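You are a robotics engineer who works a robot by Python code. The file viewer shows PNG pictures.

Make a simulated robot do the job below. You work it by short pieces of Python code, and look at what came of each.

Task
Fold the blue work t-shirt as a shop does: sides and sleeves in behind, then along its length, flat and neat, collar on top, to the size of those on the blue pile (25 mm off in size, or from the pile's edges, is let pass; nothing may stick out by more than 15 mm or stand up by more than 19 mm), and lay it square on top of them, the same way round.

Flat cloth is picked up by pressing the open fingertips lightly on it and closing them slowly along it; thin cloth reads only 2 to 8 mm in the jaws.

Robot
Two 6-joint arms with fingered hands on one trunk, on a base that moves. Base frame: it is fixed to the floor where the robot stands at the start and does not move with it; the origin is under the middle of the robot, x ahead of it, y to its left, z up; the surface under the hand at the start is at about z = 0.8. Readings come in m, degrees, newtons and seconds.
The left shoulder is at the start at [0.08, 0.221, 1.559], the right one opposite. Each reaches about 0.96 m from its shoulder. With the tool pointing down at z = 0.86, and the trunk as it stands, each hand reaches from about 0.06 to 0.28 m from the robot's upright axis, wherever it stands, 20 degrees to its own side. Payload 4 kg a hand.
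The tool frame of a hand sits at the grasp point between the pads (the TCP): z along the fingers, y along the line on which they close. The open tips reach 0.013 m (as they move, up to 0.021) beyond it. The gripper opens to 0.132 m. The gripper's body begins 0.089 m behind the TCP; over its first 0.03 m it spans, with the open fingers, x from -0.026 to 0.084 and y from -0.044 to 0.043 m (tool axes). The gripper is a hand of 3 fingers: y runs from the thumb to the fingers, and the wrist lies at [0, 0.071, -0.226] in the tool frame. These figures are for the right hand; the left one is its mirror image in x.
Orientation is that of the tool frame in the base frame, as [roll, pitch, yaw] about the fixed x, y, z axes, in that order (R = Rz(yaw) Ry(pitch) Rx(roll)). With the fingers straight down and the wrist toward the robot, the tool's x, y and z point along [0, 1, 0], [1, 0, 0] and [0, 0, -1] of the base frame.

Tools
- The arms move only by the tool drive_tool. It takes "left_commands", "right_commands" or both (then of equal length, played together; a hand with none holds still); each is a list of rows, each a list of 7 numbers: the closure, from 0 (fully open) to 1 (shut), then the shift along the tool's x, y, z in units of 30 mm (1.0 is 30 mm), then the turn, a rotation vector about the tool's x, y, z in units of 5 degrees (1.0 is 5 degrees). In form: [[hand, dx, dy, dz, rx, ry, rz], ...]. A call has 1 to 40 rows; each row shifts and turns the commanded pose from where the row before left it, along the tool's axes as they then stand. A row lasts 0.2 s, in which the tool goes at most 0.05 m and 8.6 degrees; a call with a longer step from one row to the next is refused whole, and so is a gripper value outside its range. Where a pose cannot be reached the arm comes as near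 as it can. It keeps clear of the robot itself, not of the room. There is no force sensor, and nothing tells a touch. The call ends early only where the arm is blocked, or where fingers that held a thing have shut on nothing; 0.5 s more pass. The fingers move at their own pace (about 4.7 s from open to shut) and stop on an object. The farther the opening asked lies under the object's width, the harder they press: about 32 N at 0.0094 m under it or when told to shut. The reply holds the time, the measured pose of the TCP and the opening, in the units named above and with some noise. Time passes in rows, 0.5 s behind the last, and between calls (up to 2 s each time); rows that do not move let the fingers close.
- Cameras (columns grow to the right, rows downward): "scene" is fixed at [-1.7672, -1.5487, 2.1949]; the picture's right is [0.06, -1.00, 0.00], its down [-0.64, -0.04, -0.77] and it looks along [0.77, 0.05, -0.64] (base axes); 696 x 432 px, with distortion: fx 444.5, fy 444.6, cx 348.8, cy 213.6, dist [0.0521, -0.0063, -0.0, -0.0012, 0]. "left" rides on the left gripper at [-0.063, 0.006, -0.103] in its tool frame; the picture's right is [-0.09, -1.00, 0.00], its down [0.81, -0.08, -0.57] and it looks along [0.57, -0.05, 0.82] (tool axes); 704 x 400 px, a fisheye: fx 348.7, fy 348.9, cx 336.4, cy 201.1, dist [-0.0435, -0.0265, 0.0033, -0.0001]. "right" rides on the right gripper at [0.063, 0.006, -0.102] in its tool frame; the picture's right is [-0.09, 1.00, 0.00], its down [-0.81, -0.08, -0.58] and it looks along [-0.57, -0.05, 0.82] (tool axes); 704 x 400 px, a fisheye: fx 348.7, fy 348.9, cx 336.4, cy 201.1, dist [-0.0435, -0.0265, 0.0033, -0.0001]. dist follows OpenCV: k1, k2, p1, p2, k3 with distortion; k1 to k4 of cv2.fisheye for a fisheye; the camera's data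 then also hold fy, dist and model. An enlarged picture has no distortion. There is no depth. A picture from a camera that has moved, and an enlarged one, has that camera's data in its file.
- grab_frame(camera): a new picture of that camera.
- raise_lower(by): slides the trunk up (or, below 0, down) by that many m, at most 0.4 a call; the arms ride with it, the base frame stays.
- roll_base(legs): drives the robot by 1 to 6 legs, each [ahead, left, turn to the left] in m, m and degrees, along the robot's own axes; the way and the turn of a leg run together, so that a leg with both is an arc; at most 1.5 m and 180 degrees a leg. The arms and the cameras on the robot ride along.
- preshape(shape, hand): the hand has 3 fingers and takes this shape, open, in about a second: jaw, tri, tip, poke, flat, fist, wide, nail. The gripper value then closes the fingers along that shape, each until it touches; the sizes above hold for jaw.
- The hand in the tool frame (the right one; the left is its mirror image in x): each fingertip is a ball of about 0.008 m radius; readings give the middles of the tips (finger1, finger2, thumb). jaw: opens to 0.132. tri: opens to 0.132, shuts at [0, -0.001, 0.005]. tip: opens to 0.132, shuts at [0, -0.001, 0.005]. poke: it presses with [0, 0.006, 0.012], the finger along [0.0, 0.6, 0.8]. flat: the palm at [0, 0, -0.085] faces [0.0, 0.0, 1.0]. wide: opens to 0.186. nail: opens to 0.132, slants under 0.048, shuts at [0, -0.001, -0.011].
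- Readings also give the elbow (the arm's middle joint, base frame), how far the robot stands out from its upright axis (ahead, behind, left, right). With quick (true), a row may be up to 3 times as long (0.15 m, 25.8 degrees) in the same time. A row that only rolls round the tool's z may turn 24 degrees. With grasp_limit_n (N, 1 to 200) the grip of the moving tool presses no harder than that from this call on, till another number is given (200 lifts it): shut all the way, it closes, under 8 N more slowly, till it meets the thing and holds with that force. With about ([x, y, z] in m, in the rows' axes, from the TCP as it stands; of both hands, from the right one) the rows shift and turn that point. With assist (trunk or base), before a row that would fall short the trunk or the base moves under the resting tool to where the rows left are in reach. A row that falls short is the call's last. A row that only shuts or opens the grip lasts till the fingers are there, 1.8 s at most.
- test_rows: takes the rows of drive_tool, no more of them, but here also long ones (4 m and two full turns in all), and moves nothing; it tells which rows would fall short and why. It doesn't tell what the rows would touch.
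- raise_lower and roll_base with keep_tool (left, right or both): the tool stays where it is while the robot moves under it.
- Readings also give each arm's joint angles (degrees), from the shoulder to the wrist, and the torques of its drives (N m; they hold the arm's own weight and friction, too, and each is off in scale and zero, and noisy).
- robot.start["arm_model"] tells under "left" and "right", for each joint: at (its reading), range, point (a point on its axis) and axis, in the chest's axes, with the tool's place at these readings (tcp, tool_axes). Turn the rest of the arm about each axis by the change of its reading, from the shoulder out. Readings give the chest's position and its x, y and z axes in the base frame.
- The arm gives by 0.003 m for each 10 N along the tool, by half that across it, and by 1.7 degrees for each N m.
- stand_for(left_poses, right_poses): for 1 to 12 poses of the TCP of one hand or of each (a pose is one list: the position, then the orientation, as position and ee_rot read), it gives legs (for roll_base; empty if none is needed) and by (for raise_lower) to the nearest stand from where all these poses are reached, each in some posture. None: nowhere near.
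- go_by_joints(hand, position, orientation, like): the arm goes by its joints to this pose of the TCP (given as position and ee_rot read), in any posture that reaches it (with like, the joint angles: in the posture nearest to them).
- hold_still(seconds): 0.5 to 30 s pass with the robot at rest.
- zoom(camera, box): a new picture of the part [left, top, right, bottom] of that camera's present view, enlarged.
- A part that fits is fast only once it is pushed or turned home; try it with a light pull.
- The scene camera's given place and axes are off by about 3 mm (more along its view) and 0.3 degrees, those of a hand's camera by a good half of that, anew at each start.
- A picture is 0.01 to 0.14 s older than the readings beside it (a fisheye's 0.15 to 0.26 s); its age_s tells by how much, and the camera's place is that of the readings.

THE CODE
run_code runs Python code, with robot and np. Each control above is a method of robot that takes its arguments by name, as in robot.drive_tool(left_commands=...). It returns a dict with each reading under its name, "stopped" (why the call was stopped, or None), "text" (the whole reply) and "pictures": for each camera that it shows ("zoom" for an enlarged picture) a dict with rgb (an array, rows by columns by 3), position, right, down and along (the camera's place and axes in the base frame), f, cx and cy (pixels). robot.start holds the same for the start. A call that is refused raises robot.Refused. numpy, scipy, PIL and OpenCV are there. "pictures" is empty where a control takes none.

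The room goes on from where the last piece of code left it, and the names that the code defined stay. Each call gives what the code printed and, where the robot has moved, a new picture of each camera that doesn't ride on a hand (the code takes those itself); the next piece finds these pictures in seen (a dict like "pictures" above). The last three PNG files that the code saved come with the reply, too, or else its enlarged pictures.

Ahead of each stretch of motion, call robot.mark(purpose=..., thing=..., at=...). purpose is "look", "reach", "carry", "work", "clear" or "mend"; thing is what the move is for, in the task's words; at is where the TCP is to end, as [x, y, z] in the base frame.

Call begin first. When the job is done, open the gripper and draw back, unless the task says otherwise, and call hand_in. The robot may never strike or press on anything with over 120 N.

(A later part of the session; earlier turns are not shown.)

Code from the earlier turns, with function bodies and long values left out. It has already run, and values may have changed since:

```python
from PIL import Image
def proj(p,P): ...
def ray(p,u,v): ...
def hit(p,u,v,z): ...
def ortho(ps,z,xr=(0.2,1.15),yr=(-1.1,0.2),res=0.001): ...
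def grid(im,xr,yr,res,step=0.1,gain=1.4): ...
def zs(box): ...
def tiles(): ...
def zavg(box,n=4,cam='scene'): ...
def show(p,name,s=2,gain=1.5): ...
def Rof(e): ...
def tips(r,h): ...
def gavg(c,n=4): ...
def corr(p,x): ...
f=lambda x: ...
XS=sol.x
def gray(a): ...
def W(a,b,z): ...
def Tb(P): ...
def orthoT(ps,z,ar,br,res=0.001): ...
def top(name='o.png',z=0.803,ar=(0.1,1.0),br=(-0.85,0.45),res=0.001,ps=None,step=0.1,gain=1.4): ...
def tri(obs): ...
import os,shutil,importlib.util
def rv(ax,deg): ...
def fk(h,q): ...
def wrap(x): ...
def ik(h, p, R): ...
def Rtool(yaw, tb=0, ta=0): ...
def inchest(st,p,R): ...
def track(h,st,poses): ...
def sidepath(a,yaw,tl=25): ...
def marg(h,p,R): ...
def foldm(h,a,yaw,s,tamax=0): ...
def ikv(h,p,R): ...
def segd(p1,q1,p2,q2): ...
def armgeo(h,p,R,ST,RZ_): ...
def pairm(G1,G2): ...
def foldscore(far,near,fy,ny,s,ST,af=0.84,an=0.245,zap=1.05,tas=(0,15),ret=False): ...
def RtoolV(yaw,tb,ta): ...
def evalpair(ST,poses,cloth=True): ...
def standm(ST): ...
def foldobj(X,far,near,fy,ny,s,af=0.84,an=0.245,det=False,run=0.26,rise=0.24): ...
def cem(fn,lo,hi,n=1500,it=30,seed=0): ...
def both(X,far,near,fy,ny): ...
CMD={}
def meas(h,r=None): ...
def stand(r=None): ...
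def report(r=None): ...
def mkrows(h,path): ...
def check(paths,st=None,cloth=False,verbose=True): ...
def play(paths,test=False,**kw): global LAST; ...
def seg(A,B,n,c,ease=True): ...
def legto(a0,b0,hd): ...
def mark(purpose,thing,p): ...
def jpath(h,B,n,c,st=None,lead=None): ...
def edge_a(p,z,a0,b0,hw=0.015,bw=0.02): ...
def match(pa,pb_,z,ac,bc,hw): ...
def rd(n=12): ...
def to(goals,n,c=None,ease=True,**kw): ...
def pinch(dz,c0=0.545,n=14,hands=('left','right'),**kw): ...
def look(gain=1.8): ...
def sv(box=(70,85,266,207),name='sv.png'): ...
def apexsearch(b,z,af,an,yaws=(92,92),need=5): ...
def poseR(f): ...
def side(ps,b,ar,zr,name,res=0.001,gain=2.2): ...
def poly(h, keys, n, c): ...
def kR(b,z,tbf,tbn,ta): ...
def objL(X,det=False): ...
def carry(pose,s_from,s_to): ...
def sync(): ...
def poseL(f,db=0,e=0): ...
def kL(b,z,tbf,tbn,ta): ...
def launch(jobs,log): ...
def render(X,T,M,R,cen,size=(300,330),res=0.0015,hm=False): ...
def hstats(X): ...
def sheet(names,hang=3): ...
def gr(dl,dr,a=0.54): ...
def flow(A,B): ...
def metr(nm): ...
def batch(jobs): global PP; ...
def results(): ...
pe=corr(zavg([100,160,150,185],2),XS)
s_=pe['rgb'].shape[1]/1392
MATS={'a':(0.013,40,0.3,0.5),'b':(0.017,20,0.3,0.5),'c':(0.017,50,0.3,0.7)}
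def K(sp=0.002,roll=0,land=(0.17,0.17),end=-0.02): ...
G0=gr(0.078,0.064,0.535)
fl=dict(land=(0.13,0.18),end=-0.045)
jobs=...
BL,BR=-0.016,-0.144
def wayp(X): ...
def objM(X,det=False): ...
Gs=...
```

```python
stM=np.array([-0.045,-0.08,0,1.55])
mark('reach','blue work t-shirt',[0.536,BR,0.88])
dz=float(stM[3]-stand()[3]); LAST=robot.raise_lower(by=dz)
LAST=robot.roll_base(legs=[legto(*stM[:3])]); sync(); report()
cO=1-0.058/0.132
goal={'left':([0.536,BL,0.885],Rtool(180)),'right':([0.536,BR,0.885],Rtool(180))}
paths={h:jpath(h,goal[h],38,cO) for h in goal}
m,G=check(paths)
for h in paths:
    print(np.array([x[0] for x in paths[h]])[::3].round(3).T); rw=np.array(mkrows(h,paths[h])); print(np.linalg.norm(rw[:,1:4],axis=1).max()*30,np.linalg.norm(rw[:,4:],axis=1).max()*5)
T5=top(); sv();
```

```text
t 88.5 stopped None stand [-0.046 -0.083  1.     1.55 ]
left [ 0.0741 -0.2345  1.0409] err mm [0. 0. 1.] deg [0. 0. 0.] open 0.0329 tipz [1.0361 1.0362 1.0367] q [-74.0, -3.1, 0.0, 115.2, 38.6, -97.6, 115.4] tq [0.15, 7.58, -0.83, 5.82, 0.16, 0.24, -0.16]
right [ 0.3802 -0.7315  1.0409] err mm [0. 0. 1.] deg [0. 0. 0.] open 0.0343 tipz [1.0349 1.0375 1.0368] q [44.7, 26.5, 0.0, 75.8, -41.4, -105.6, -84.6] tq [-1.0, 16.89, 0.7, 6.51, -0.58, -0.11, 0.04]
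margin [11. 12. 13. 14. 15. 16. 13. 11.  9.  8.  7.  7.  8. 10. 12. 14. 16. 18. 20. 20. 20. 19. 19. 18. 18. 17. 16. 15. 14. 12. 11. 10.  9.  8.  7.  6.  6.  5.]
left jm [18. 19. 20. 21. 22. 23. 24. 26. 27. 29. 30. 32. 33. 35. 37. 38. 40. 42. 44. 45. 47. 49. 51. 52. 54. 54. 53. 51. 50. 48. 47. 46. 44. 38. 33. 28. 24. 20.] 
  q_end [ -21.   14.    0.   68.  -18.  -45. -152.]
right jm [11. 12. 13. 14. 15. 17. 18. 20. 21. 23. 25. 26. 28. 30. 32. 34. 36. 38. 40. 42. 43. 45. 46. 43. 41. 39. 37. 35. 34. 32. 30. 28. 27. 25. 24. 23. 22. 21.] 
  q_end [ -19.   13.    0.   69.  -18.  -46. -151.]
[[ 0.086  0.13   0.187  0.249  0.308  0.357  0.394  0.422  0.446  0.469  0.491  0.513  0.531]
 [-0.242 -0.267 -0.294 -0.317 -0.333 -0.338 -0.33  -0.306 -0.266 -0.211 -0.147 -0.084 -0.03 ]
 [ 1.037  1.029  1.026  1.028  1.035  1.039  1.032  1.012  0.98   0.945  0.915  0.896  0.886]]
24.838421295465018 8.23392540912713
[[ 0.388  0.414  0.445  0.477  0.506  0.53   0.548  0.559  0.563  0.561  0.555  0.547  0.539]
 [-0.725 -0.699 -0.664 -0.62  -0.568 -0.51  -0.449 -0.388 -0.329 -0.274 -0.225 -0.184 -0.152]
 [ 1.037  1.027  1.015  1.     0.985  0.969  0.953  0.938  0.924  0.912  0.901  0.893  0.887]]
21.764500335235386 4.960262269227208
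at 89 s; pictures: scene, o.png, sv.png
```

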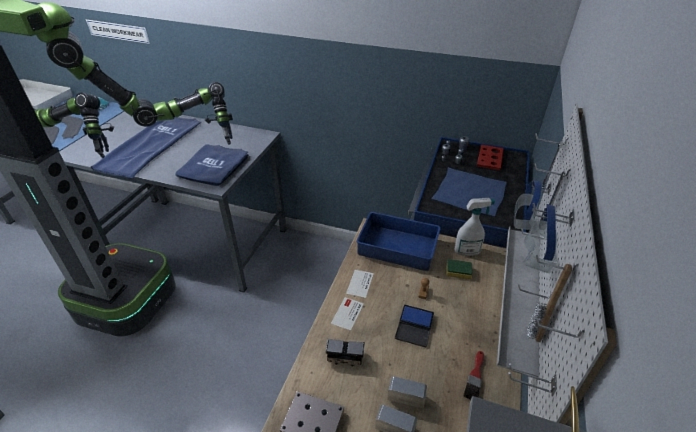

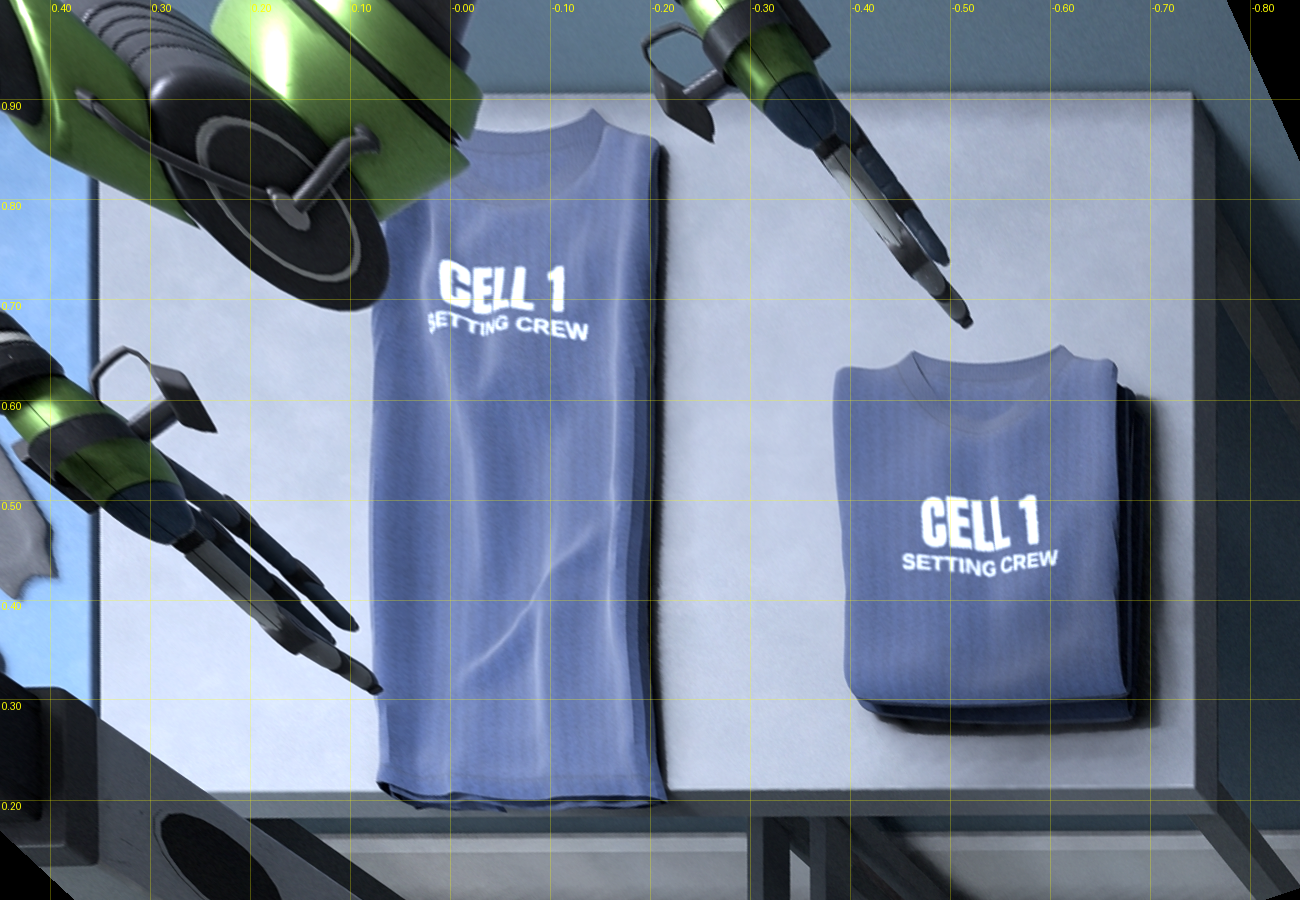

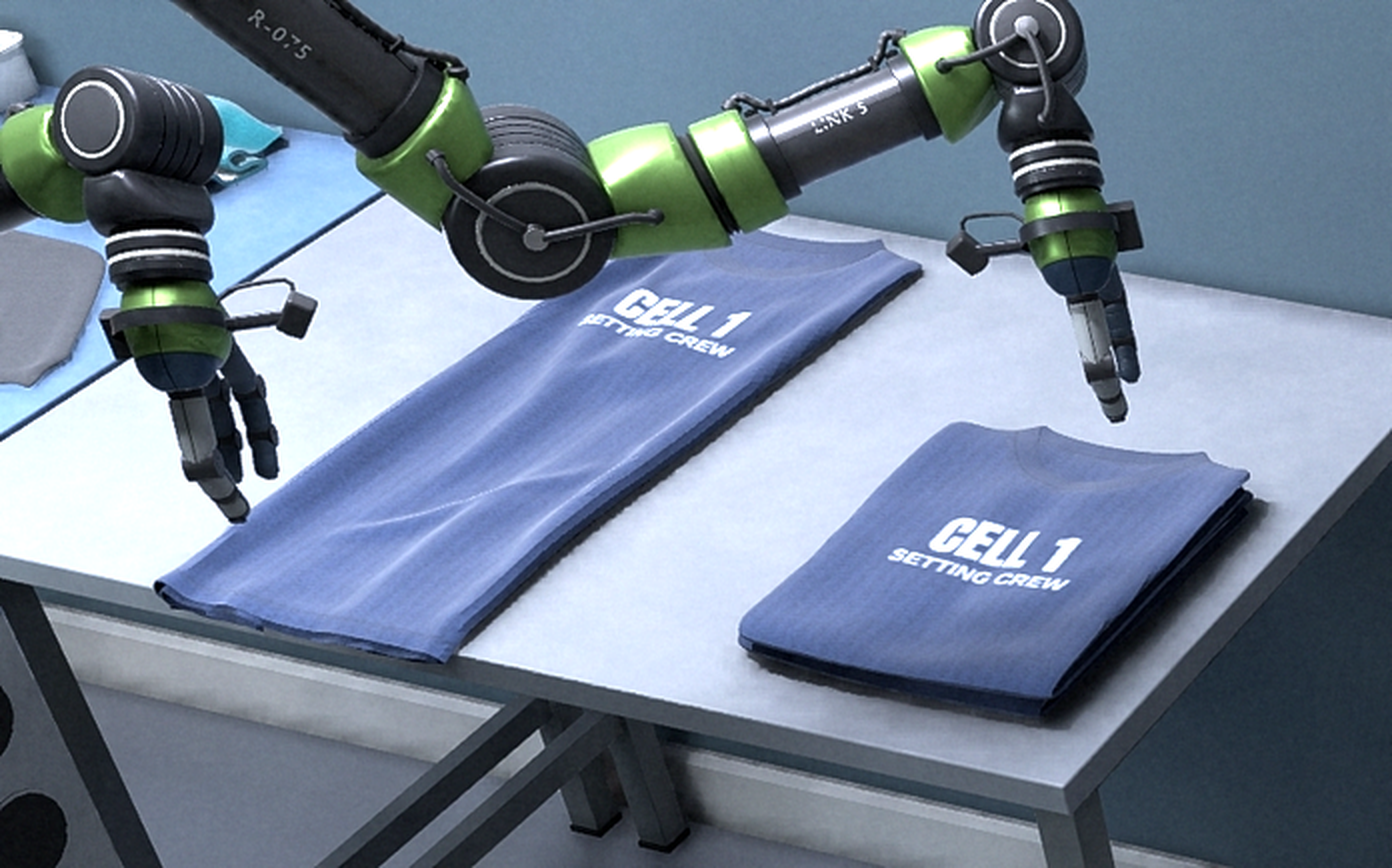

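```python
pPile=gavg('right',6); pL_=gavg('left',4)
top('o2.png',z=0.832,ar=(0.2,0.7),br=(-0.8,-0.35),res=0.0005,ps=[pPile],step=0.05,gain=1.5)
p_alt={}
for h in paths:
    st_=seg(CMD[h],goal[h],38,cO); p_alt[h]=[]
    for i,((p,R,c),(p2,_,_)) in enumerate(zip(paths[h],st_)):
        q=p2.copy(); q[2]=p[2]; p_alt[h].append((q if h=='left' else p,R,c))
m,G=check(p_alt); r=play(p_alt,test=True)
show(pPile,'hr.png')
```

```text
margin [11. 12. 13. 14. 15. 17. 18. 20. 21. 22. 21. 21. 21. 21. 22. 23. 24. 26. 28. 28. 27. 27. 28. 30. 32. 35. 37. 35. 34. 32. 30. 28. 27. 24. 18. 13.  9.  5.]
left jm [18. 19. 20. 21. 23. 24. 24. 23. 22. 22. 21. 21. 21. 21. 22. 23. 24. 26. 28. 30. 32. 35. 38. 41. 44. 47. 50. 53. 51. 46. 41. 37. 33. 30. 27. 24. 22. 20.] 
  q_end [ -21.   14.    0.   68.  -18.  -45. -152.]
right jm [11. 12. 13. 14. 15. 17. 18. 20. 21. 23. 25. 26. 28. 30. 32. 34. 36. 38. 40. 42. 43. 45. 46. 43. 41. 39. 37. 35. 34. 32. 30. 28. 27. 25. 24. 23. 22. 21.] 
  q_end [ -19.   13.    0.   69.  -18.  -46. -151.]
every row is in reach
left fingertips at the last pose, as now bent (base frame): [[0.493, -0.135, 0.88], [0.488, -0.158, 0.88], [0.539, -0.16, 0.881]]
right fingertips at the last pose, as now bent (base frame): [[0.454, -0.282, 0.881], [0.461, -0.259, 0.881], [0.506, -0.283, 0.882]]
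at 89 s; pictures: scene, o2.png, hr.png
```

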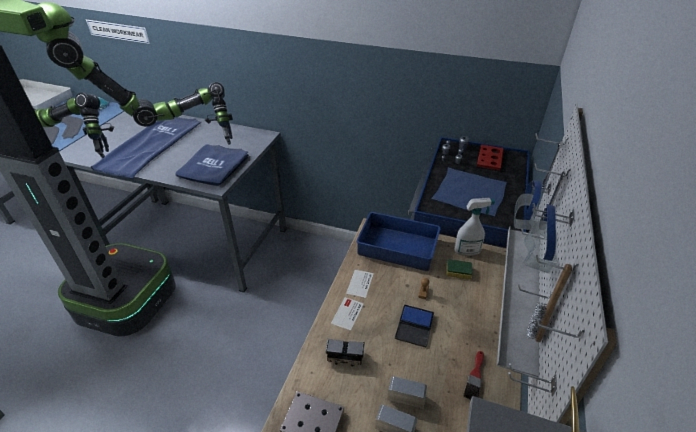

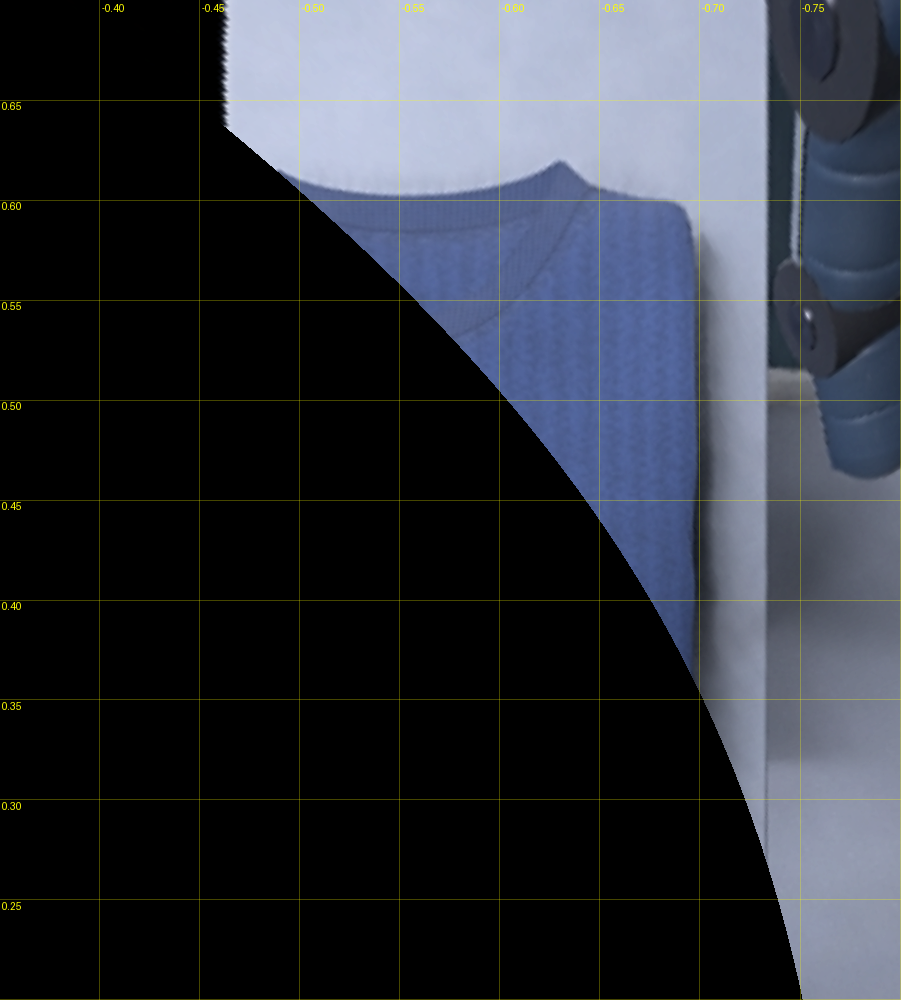

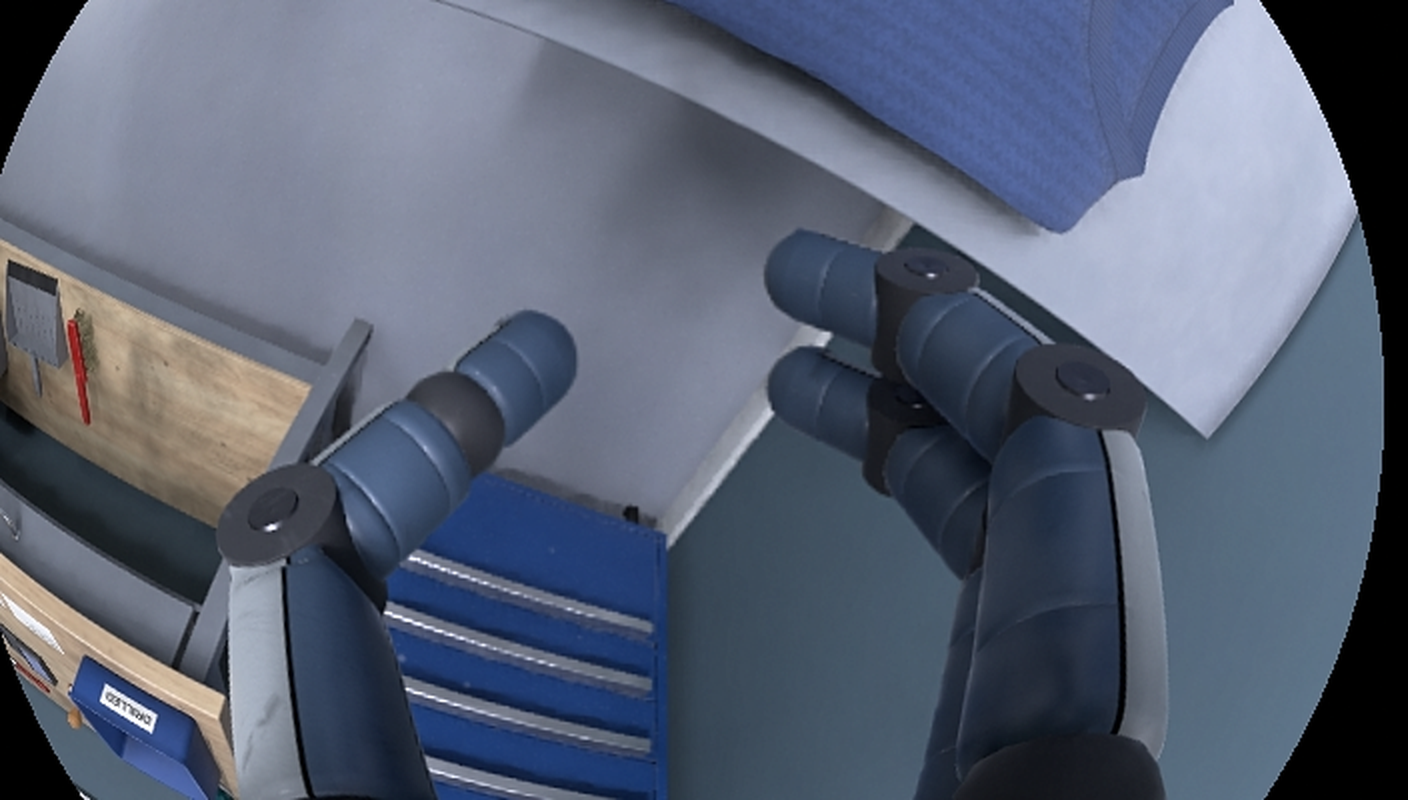

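```python
goal={'left':([0.536,BL+0.008,0.88],Rtool(180)),'right':([0.536,BR-0.012,0.88],Rtool(180))}
paths={h:jpath(h,goal[h],38,cO) for h in goal}
st_=seg(CMD['left'],goal['left'],38,cO); paths['left']=[(np.r_[s[0][:2],p[2]],R,c) for (p,R,c),s in zip(paths['left'],st_)]
m,G=check(paths,verbose=False); print(m.min()); r=play(paths,test=True)
mark('reach','blue work t-shirt',goal['right'][0])
if 'every row' in r['text']: play(paths)
ph=look(); sv((70,70,266,192))
top('o2.png',z=0.811,ar=(0.3,0.8),br=(-0.3,0.15),res=0.0005,ps=[ph['left']],step=0.05,gain=2); top('o3.png',z=0.811,ar=(0.3,0.8),br=(-0.3,0.15),res=0.0005,ps=[ph['right']],step=0.05,gain=1.8)
im=Image.new('RGB',(1800,1000)); im.paste(Image.open('o2.png'),(0,0)); im.paste(Image.open('o3.png'),(900,0)); im.save('o2.png'); os.remove('o3.png')
```

```text
10.771679664846573
every row is in reach
left fingertips at the last pose, as now bent (base frame): [[0.495, -0.127, 0.876], [0.49, -0.151, 0.876], [0.541, -0.152, 0.877]]
right fingertips at the last pose, as now bent (base frame): [[0.45, -0.293, 0.876], [0.458, -0.27, 0.876], [0.503, -0.294, 0.877]]
t 97.4 stopped None stand [-0.046 -0.083  1.     1.55 ]
left [ 0.5364 -0.0069  0.8806] err mm [0.4 1.1 0.6] deg [-0.1  0.1 -0. ] open 0.0571 tipz [0.8755 0.8756 0.8772] q [-19.5, 13.4, 0.0, 68.3, -16.8, -44.4, -153.4] tq [-0.68, 13.17, -0.8, 6.34, -0.55, 0.51, -0.16]
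right [ 0.5358 -0.1546  0.8815] err mm [-0.2  1.4  1.5] deg [0.1 0.1 0. ] open 0.0571 tipz [0.8762 0.8767 0.8774] q [-18.2, 12.1, 0.0, 70.2, -17.3, -45.2, -152.6] tq [0.78, 13.88, 0.81, 5.46, -0.22, 0.43, -0.01]
at 97 s; pictures: scene, hands.png, sv.png, o2.png
```

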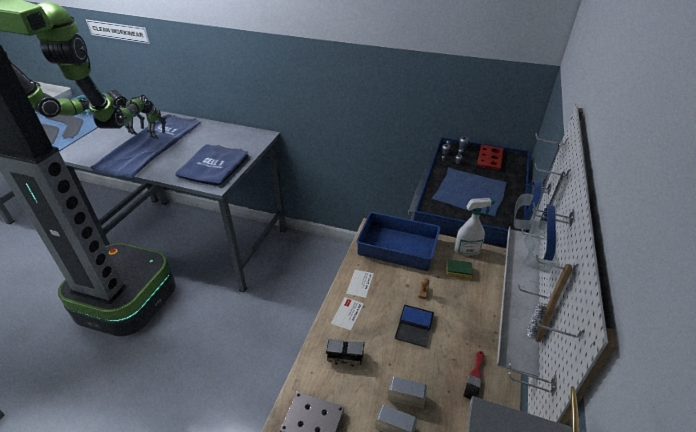

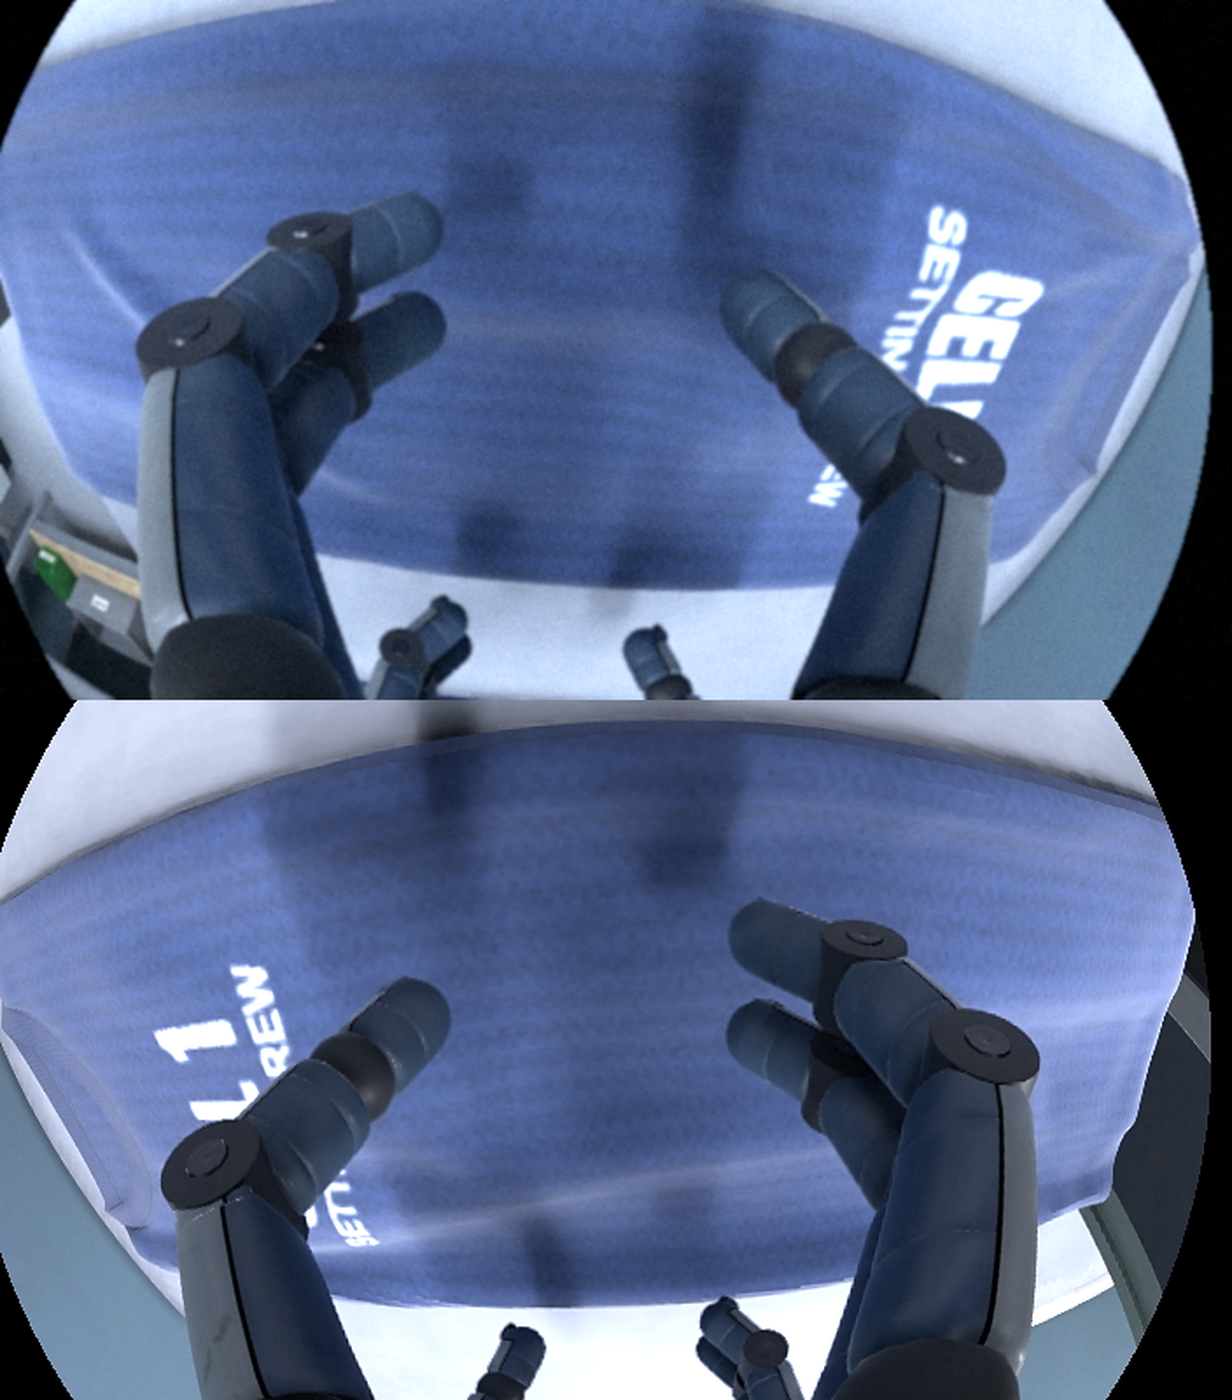

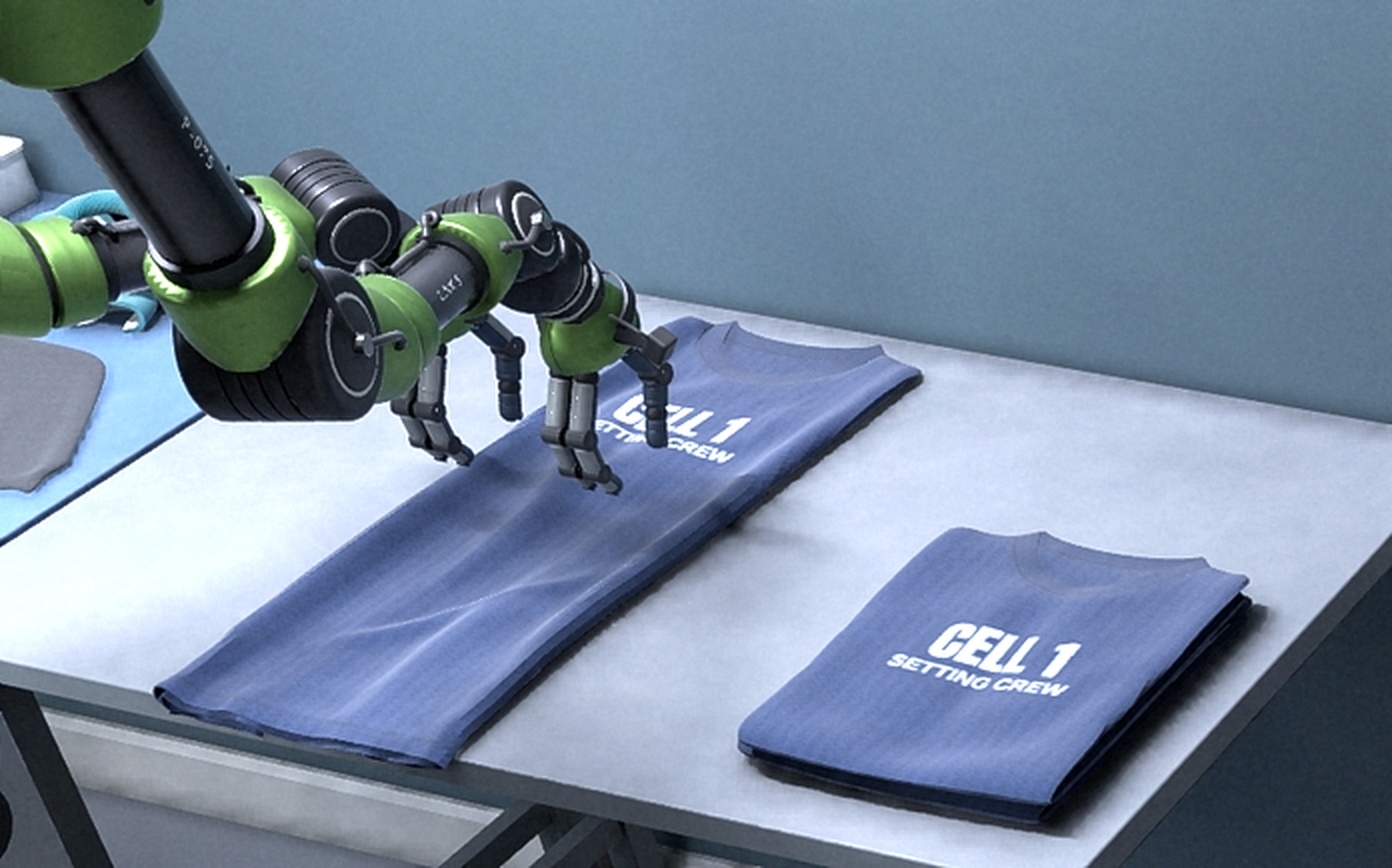

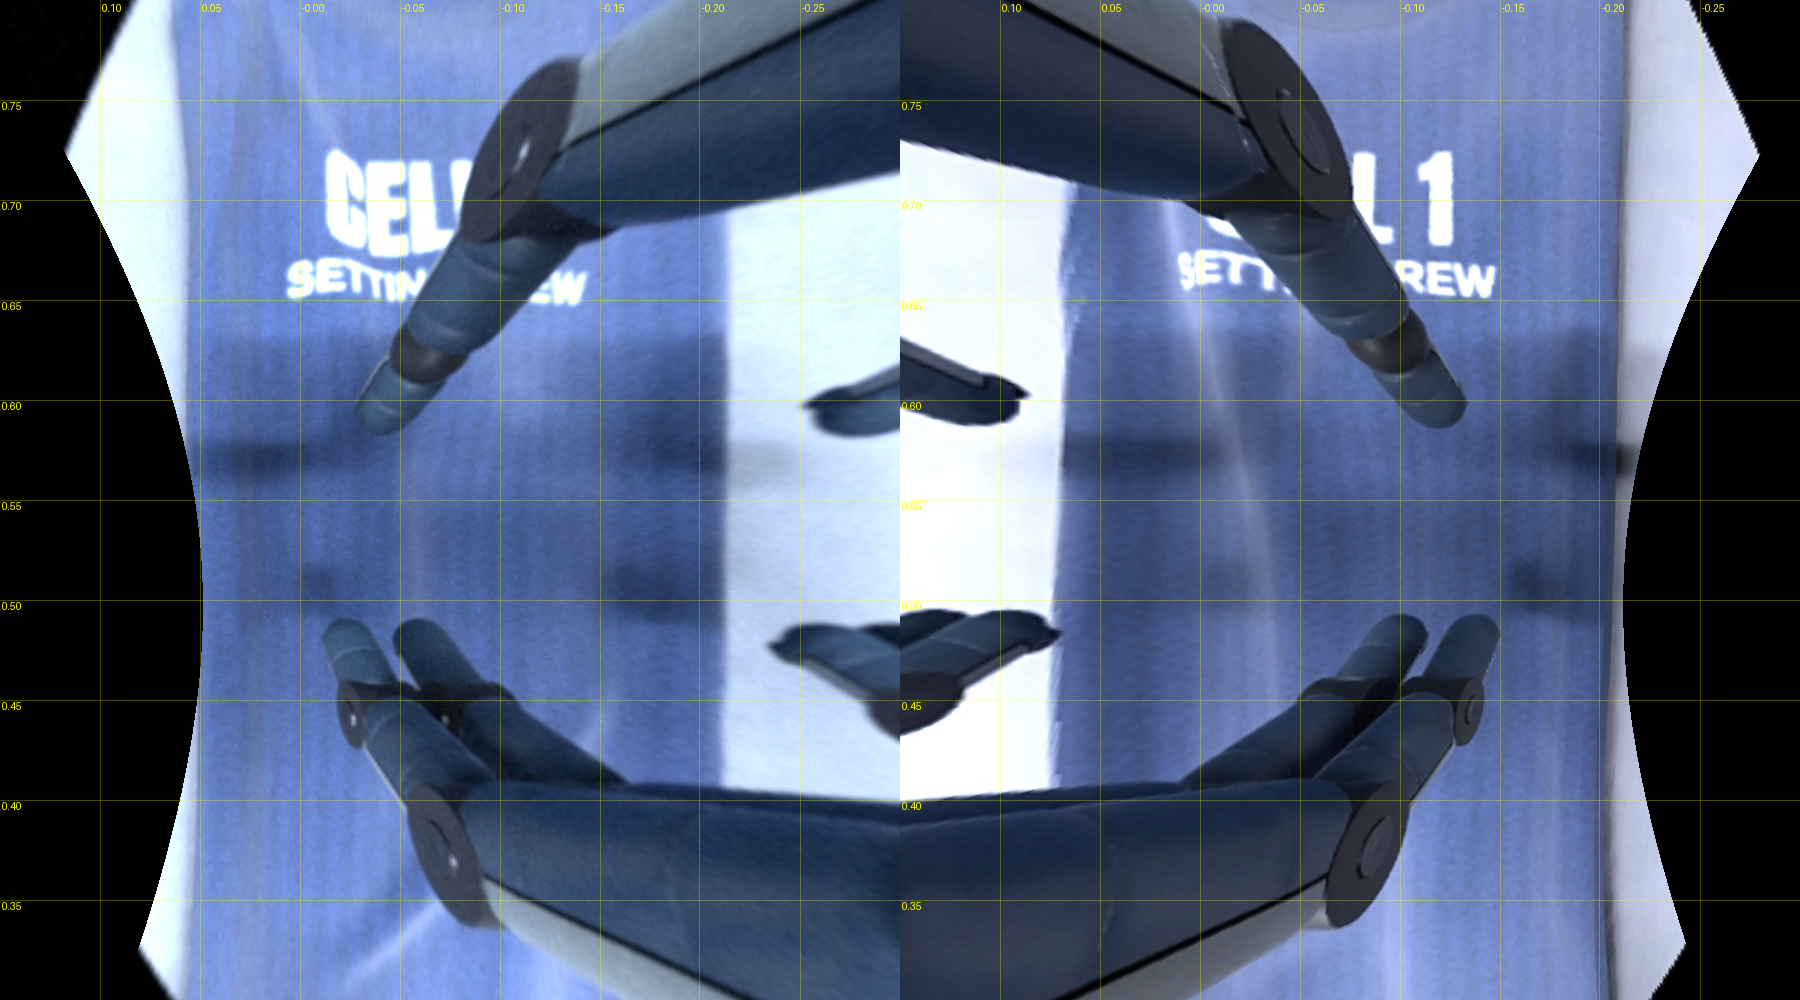

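```python
BL,BR=-0.019,-0.145
g={'left':(np.array([0.535,BL,0.8148]),Rtool(180)),'right':(np.array([0.535,BR,0.8143]),Rtool(180))}
paths={h:poly(h,[(g[h][0]+[0,0,0.025],g[h][1]),g[h]],9,cO) for h in g}
def kM(a,z,ta,db=0,sp=0): return {'left':(np.array([a,BL+db+sp,z]),Rtool(180,0,ta)),'right':(np.array([a,BR+db-sp,z]),Rtool(180,0,ta))}
ks=[kM(0.535,0.815,0),kM(0.73,1.02,6),kM(0.70,1.14,22),kM(0.64,1.21,28),kM(0.44,1.03,20),kM(0.285,0.865,30)]
tp={h:[(k[h][0],k[h][1],cO) for k in ks] for h in g}
r=play(tp,test=True); r2=play(paths,test=True)
mark('reach','blue work t-shirt',g['right'][0])
if 'every row' in r['text'] and 'every row' in r2['text']:
    play(paths); print(LAST['left_fingertips'],LAST['right_fingertips']); ph=look(); show(zavg([110,85,190,160],3),'sv.png',2,1.8)
```

```text
every row is in reach
left fingertips at the last pose, as now bent (base frame): [[0.245, -0.072, 0.843], [0.239, -0.095, 0.843], [0.304, -0.1, 0.881]]
right fingertips at the last pose, as now bent (base frame): [[0.207, -0.217, 0.844], [0.213, -0.194, 0.844], [0.272, -0.222, 0.882]]
every row is in reach
left fingertips at the last pose, as now bent (base frame): [[0.48, -0.134, 0.81], [0.474, -0.158, 0.81], [0.549, -0.165, 0.811]]
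right fingertips at the last pose, as now bent (base frame): [[0.442, -0.279, 0.811], [0.448, -0.256, 0.811], [0.516, -0.287, 0.812]]
t 99.7 stopped None stand [-0.046 -0.083  1.     1.55 ]
left [ 0.5353 -0.0184  0.8173] err mm [0.3 0.6 2.5] deg [-0.2  0.1 -0. ] open 0.0571 tipz [0.8122 0.8123 0.8139] q [-20.9, 19.0, 0.0, 48.7, -24.3, -31.7, -143.5] tq [-0.42, 12.86, -0.73, 3.55, -0.4, 0.5, -0.07]
right [ 0.5346 -0.1443  0.8179] err mm [-0.4  0.7  3.6] deg [0.1 0.1 0. ] open 0.0574 tipz [0.8125 0.813  0.8138] q [-19.4, 17.4, 0.0, 51.3, -24.2, -32.9, -143.3] tq [-0.04, 12.98, 0.87, 4.12, -0.09, 0.24, -0.02]
[[-0.0117, 0.0371, 0.0051], [0.0119, 0.0375, 0.0051], [-0.0001, -0.0378, 0.0033]] [[0.0121, 0.0371, 0.0054], [-0.0122, 0.0368, 0.005], [-0.0004, -0.0377, 0.004]]
at 100 s; pictures: scene, hands.png, sv.png
```

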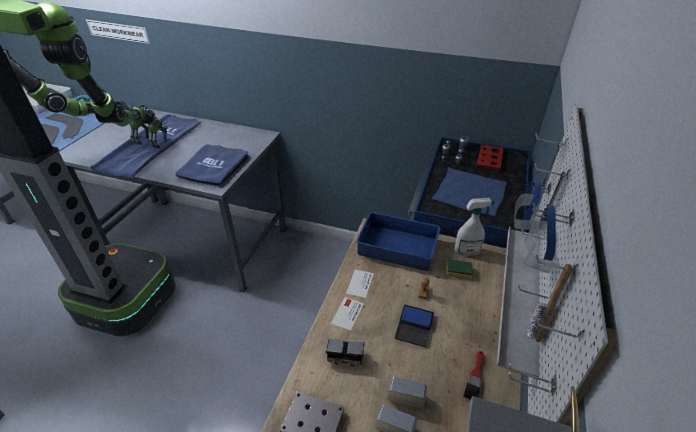

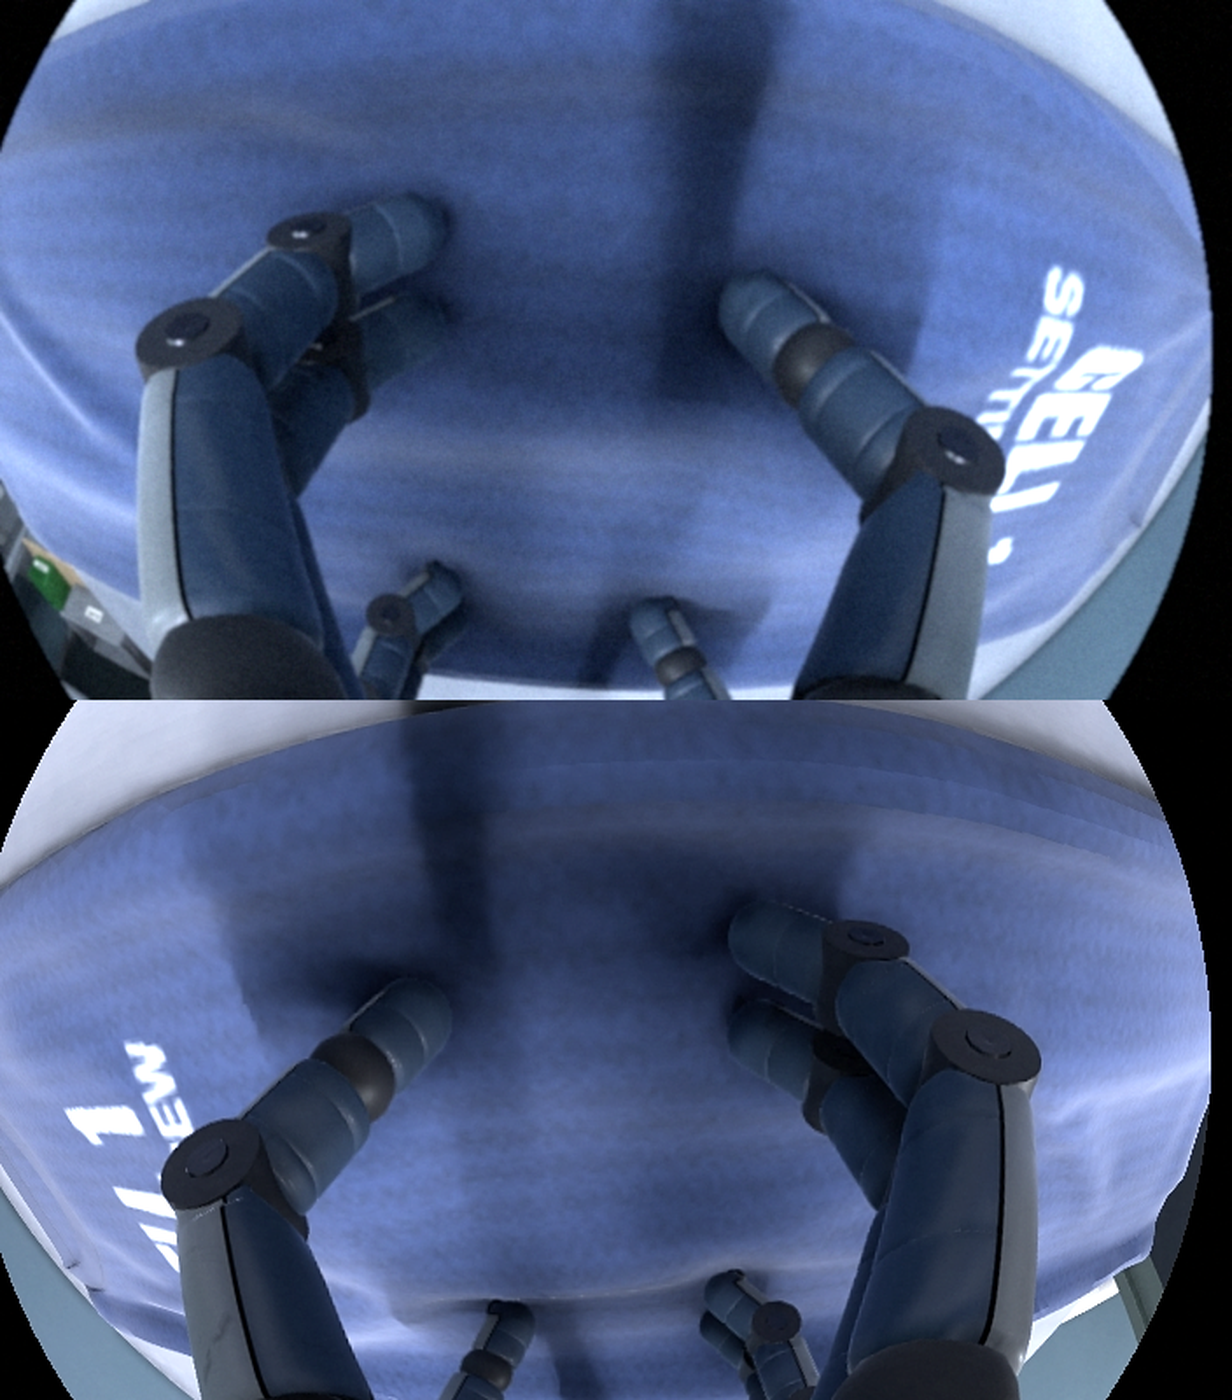

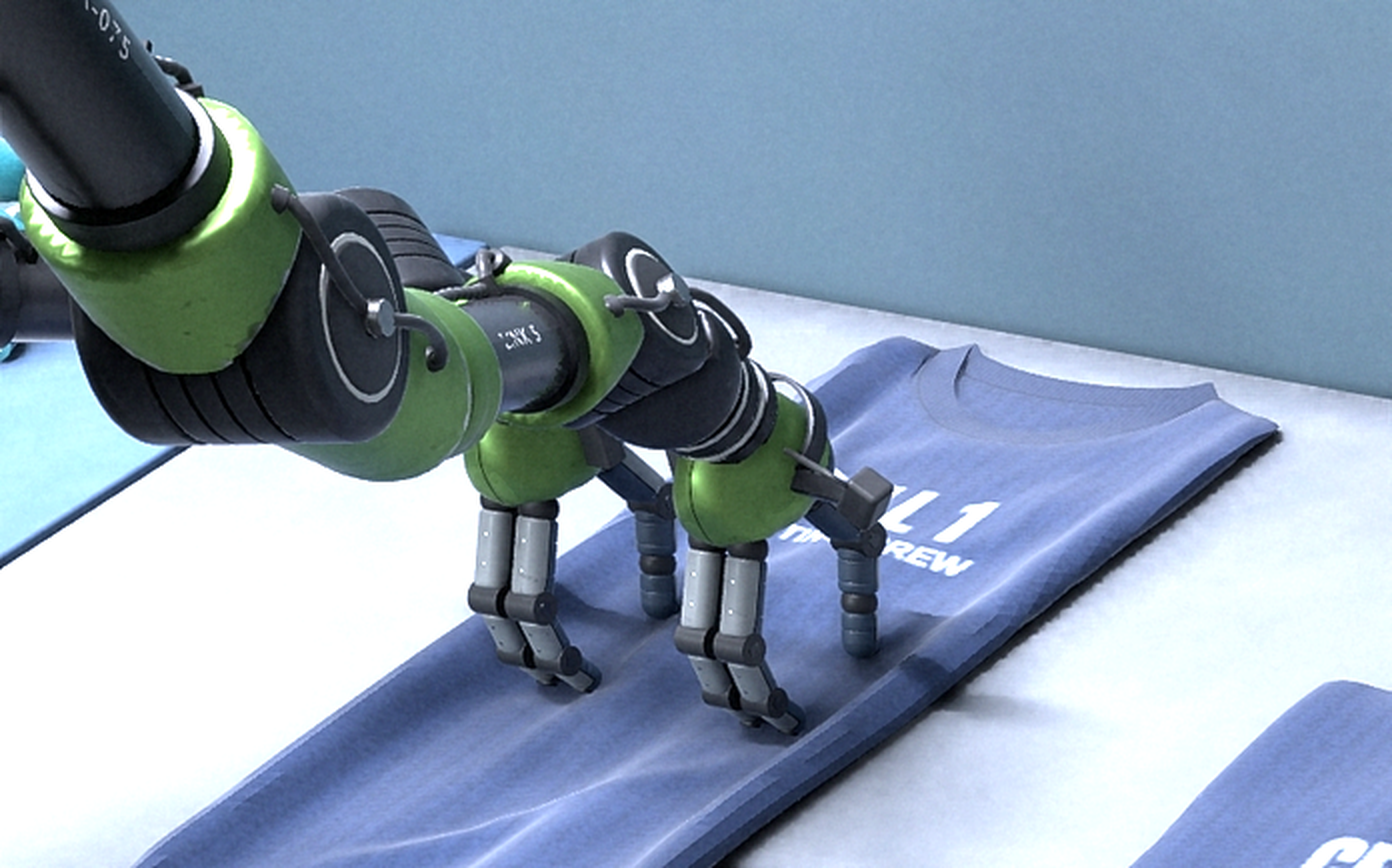

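```python
mark('work','blue work t-shirt',CMD['right'][0])
n=14
paths={h:[(CMD[h][0],CMD[h][1],cO+(1-cO)*(i+1)/n) for i in range(n)]+[(CMD[h][0],CMD[h][1],1.0)] for h in CMD}
play(paths); print(LAST['left_fingertips'],LAST['right_fingertips']); ph=look(); sv(); show(zavg([120,115,190,165],4),'z.png',2,1.9)
```

```text
t 104.8 stopped None stand [-0.046 -0.083  1.     1.55 ]
left [ 0.5349 -0.0178  0.8162] err mm [-0.1  1.2  1.4] deg [-0.1  0.2 -0. ] open 0.0144 tipz [0.8138 0.8135 0.8164] q [-20.8, 19.0, 0.0, 48.7, -24.3, -31.7, -143.5] tq [-0.24, 13.72, -0.66, 4.62, -0.46, 0.48, -0.15]
right [ 0.5344 -0.1445  0.8171] err mm [-0.6  0.5  2.8] deg [0.1 0.1 0. ] open 0.0118 tipz [0.8149 0.8137 0.8157] q [-19.4, 17.3, 0.0, 51.4, -24.3, -32.8, -143.2] tq [-0.39, 12.96, 0.64, 4.79, -0.24, 0.26, -0.08]
[[-0.0113, 0.0104, 0.0024], [0.0123, 0.0103, 0.0028], [-0.0001, -0.0082, -0.0002]] [[0.012, 0.0092, 0.0022], [-0.0118, 0.0096, 0.0034], [-0.0001, -0.0085, 0.0014]]
at 105 s; pictures: scene, hands.png, sv.png, z.png
```

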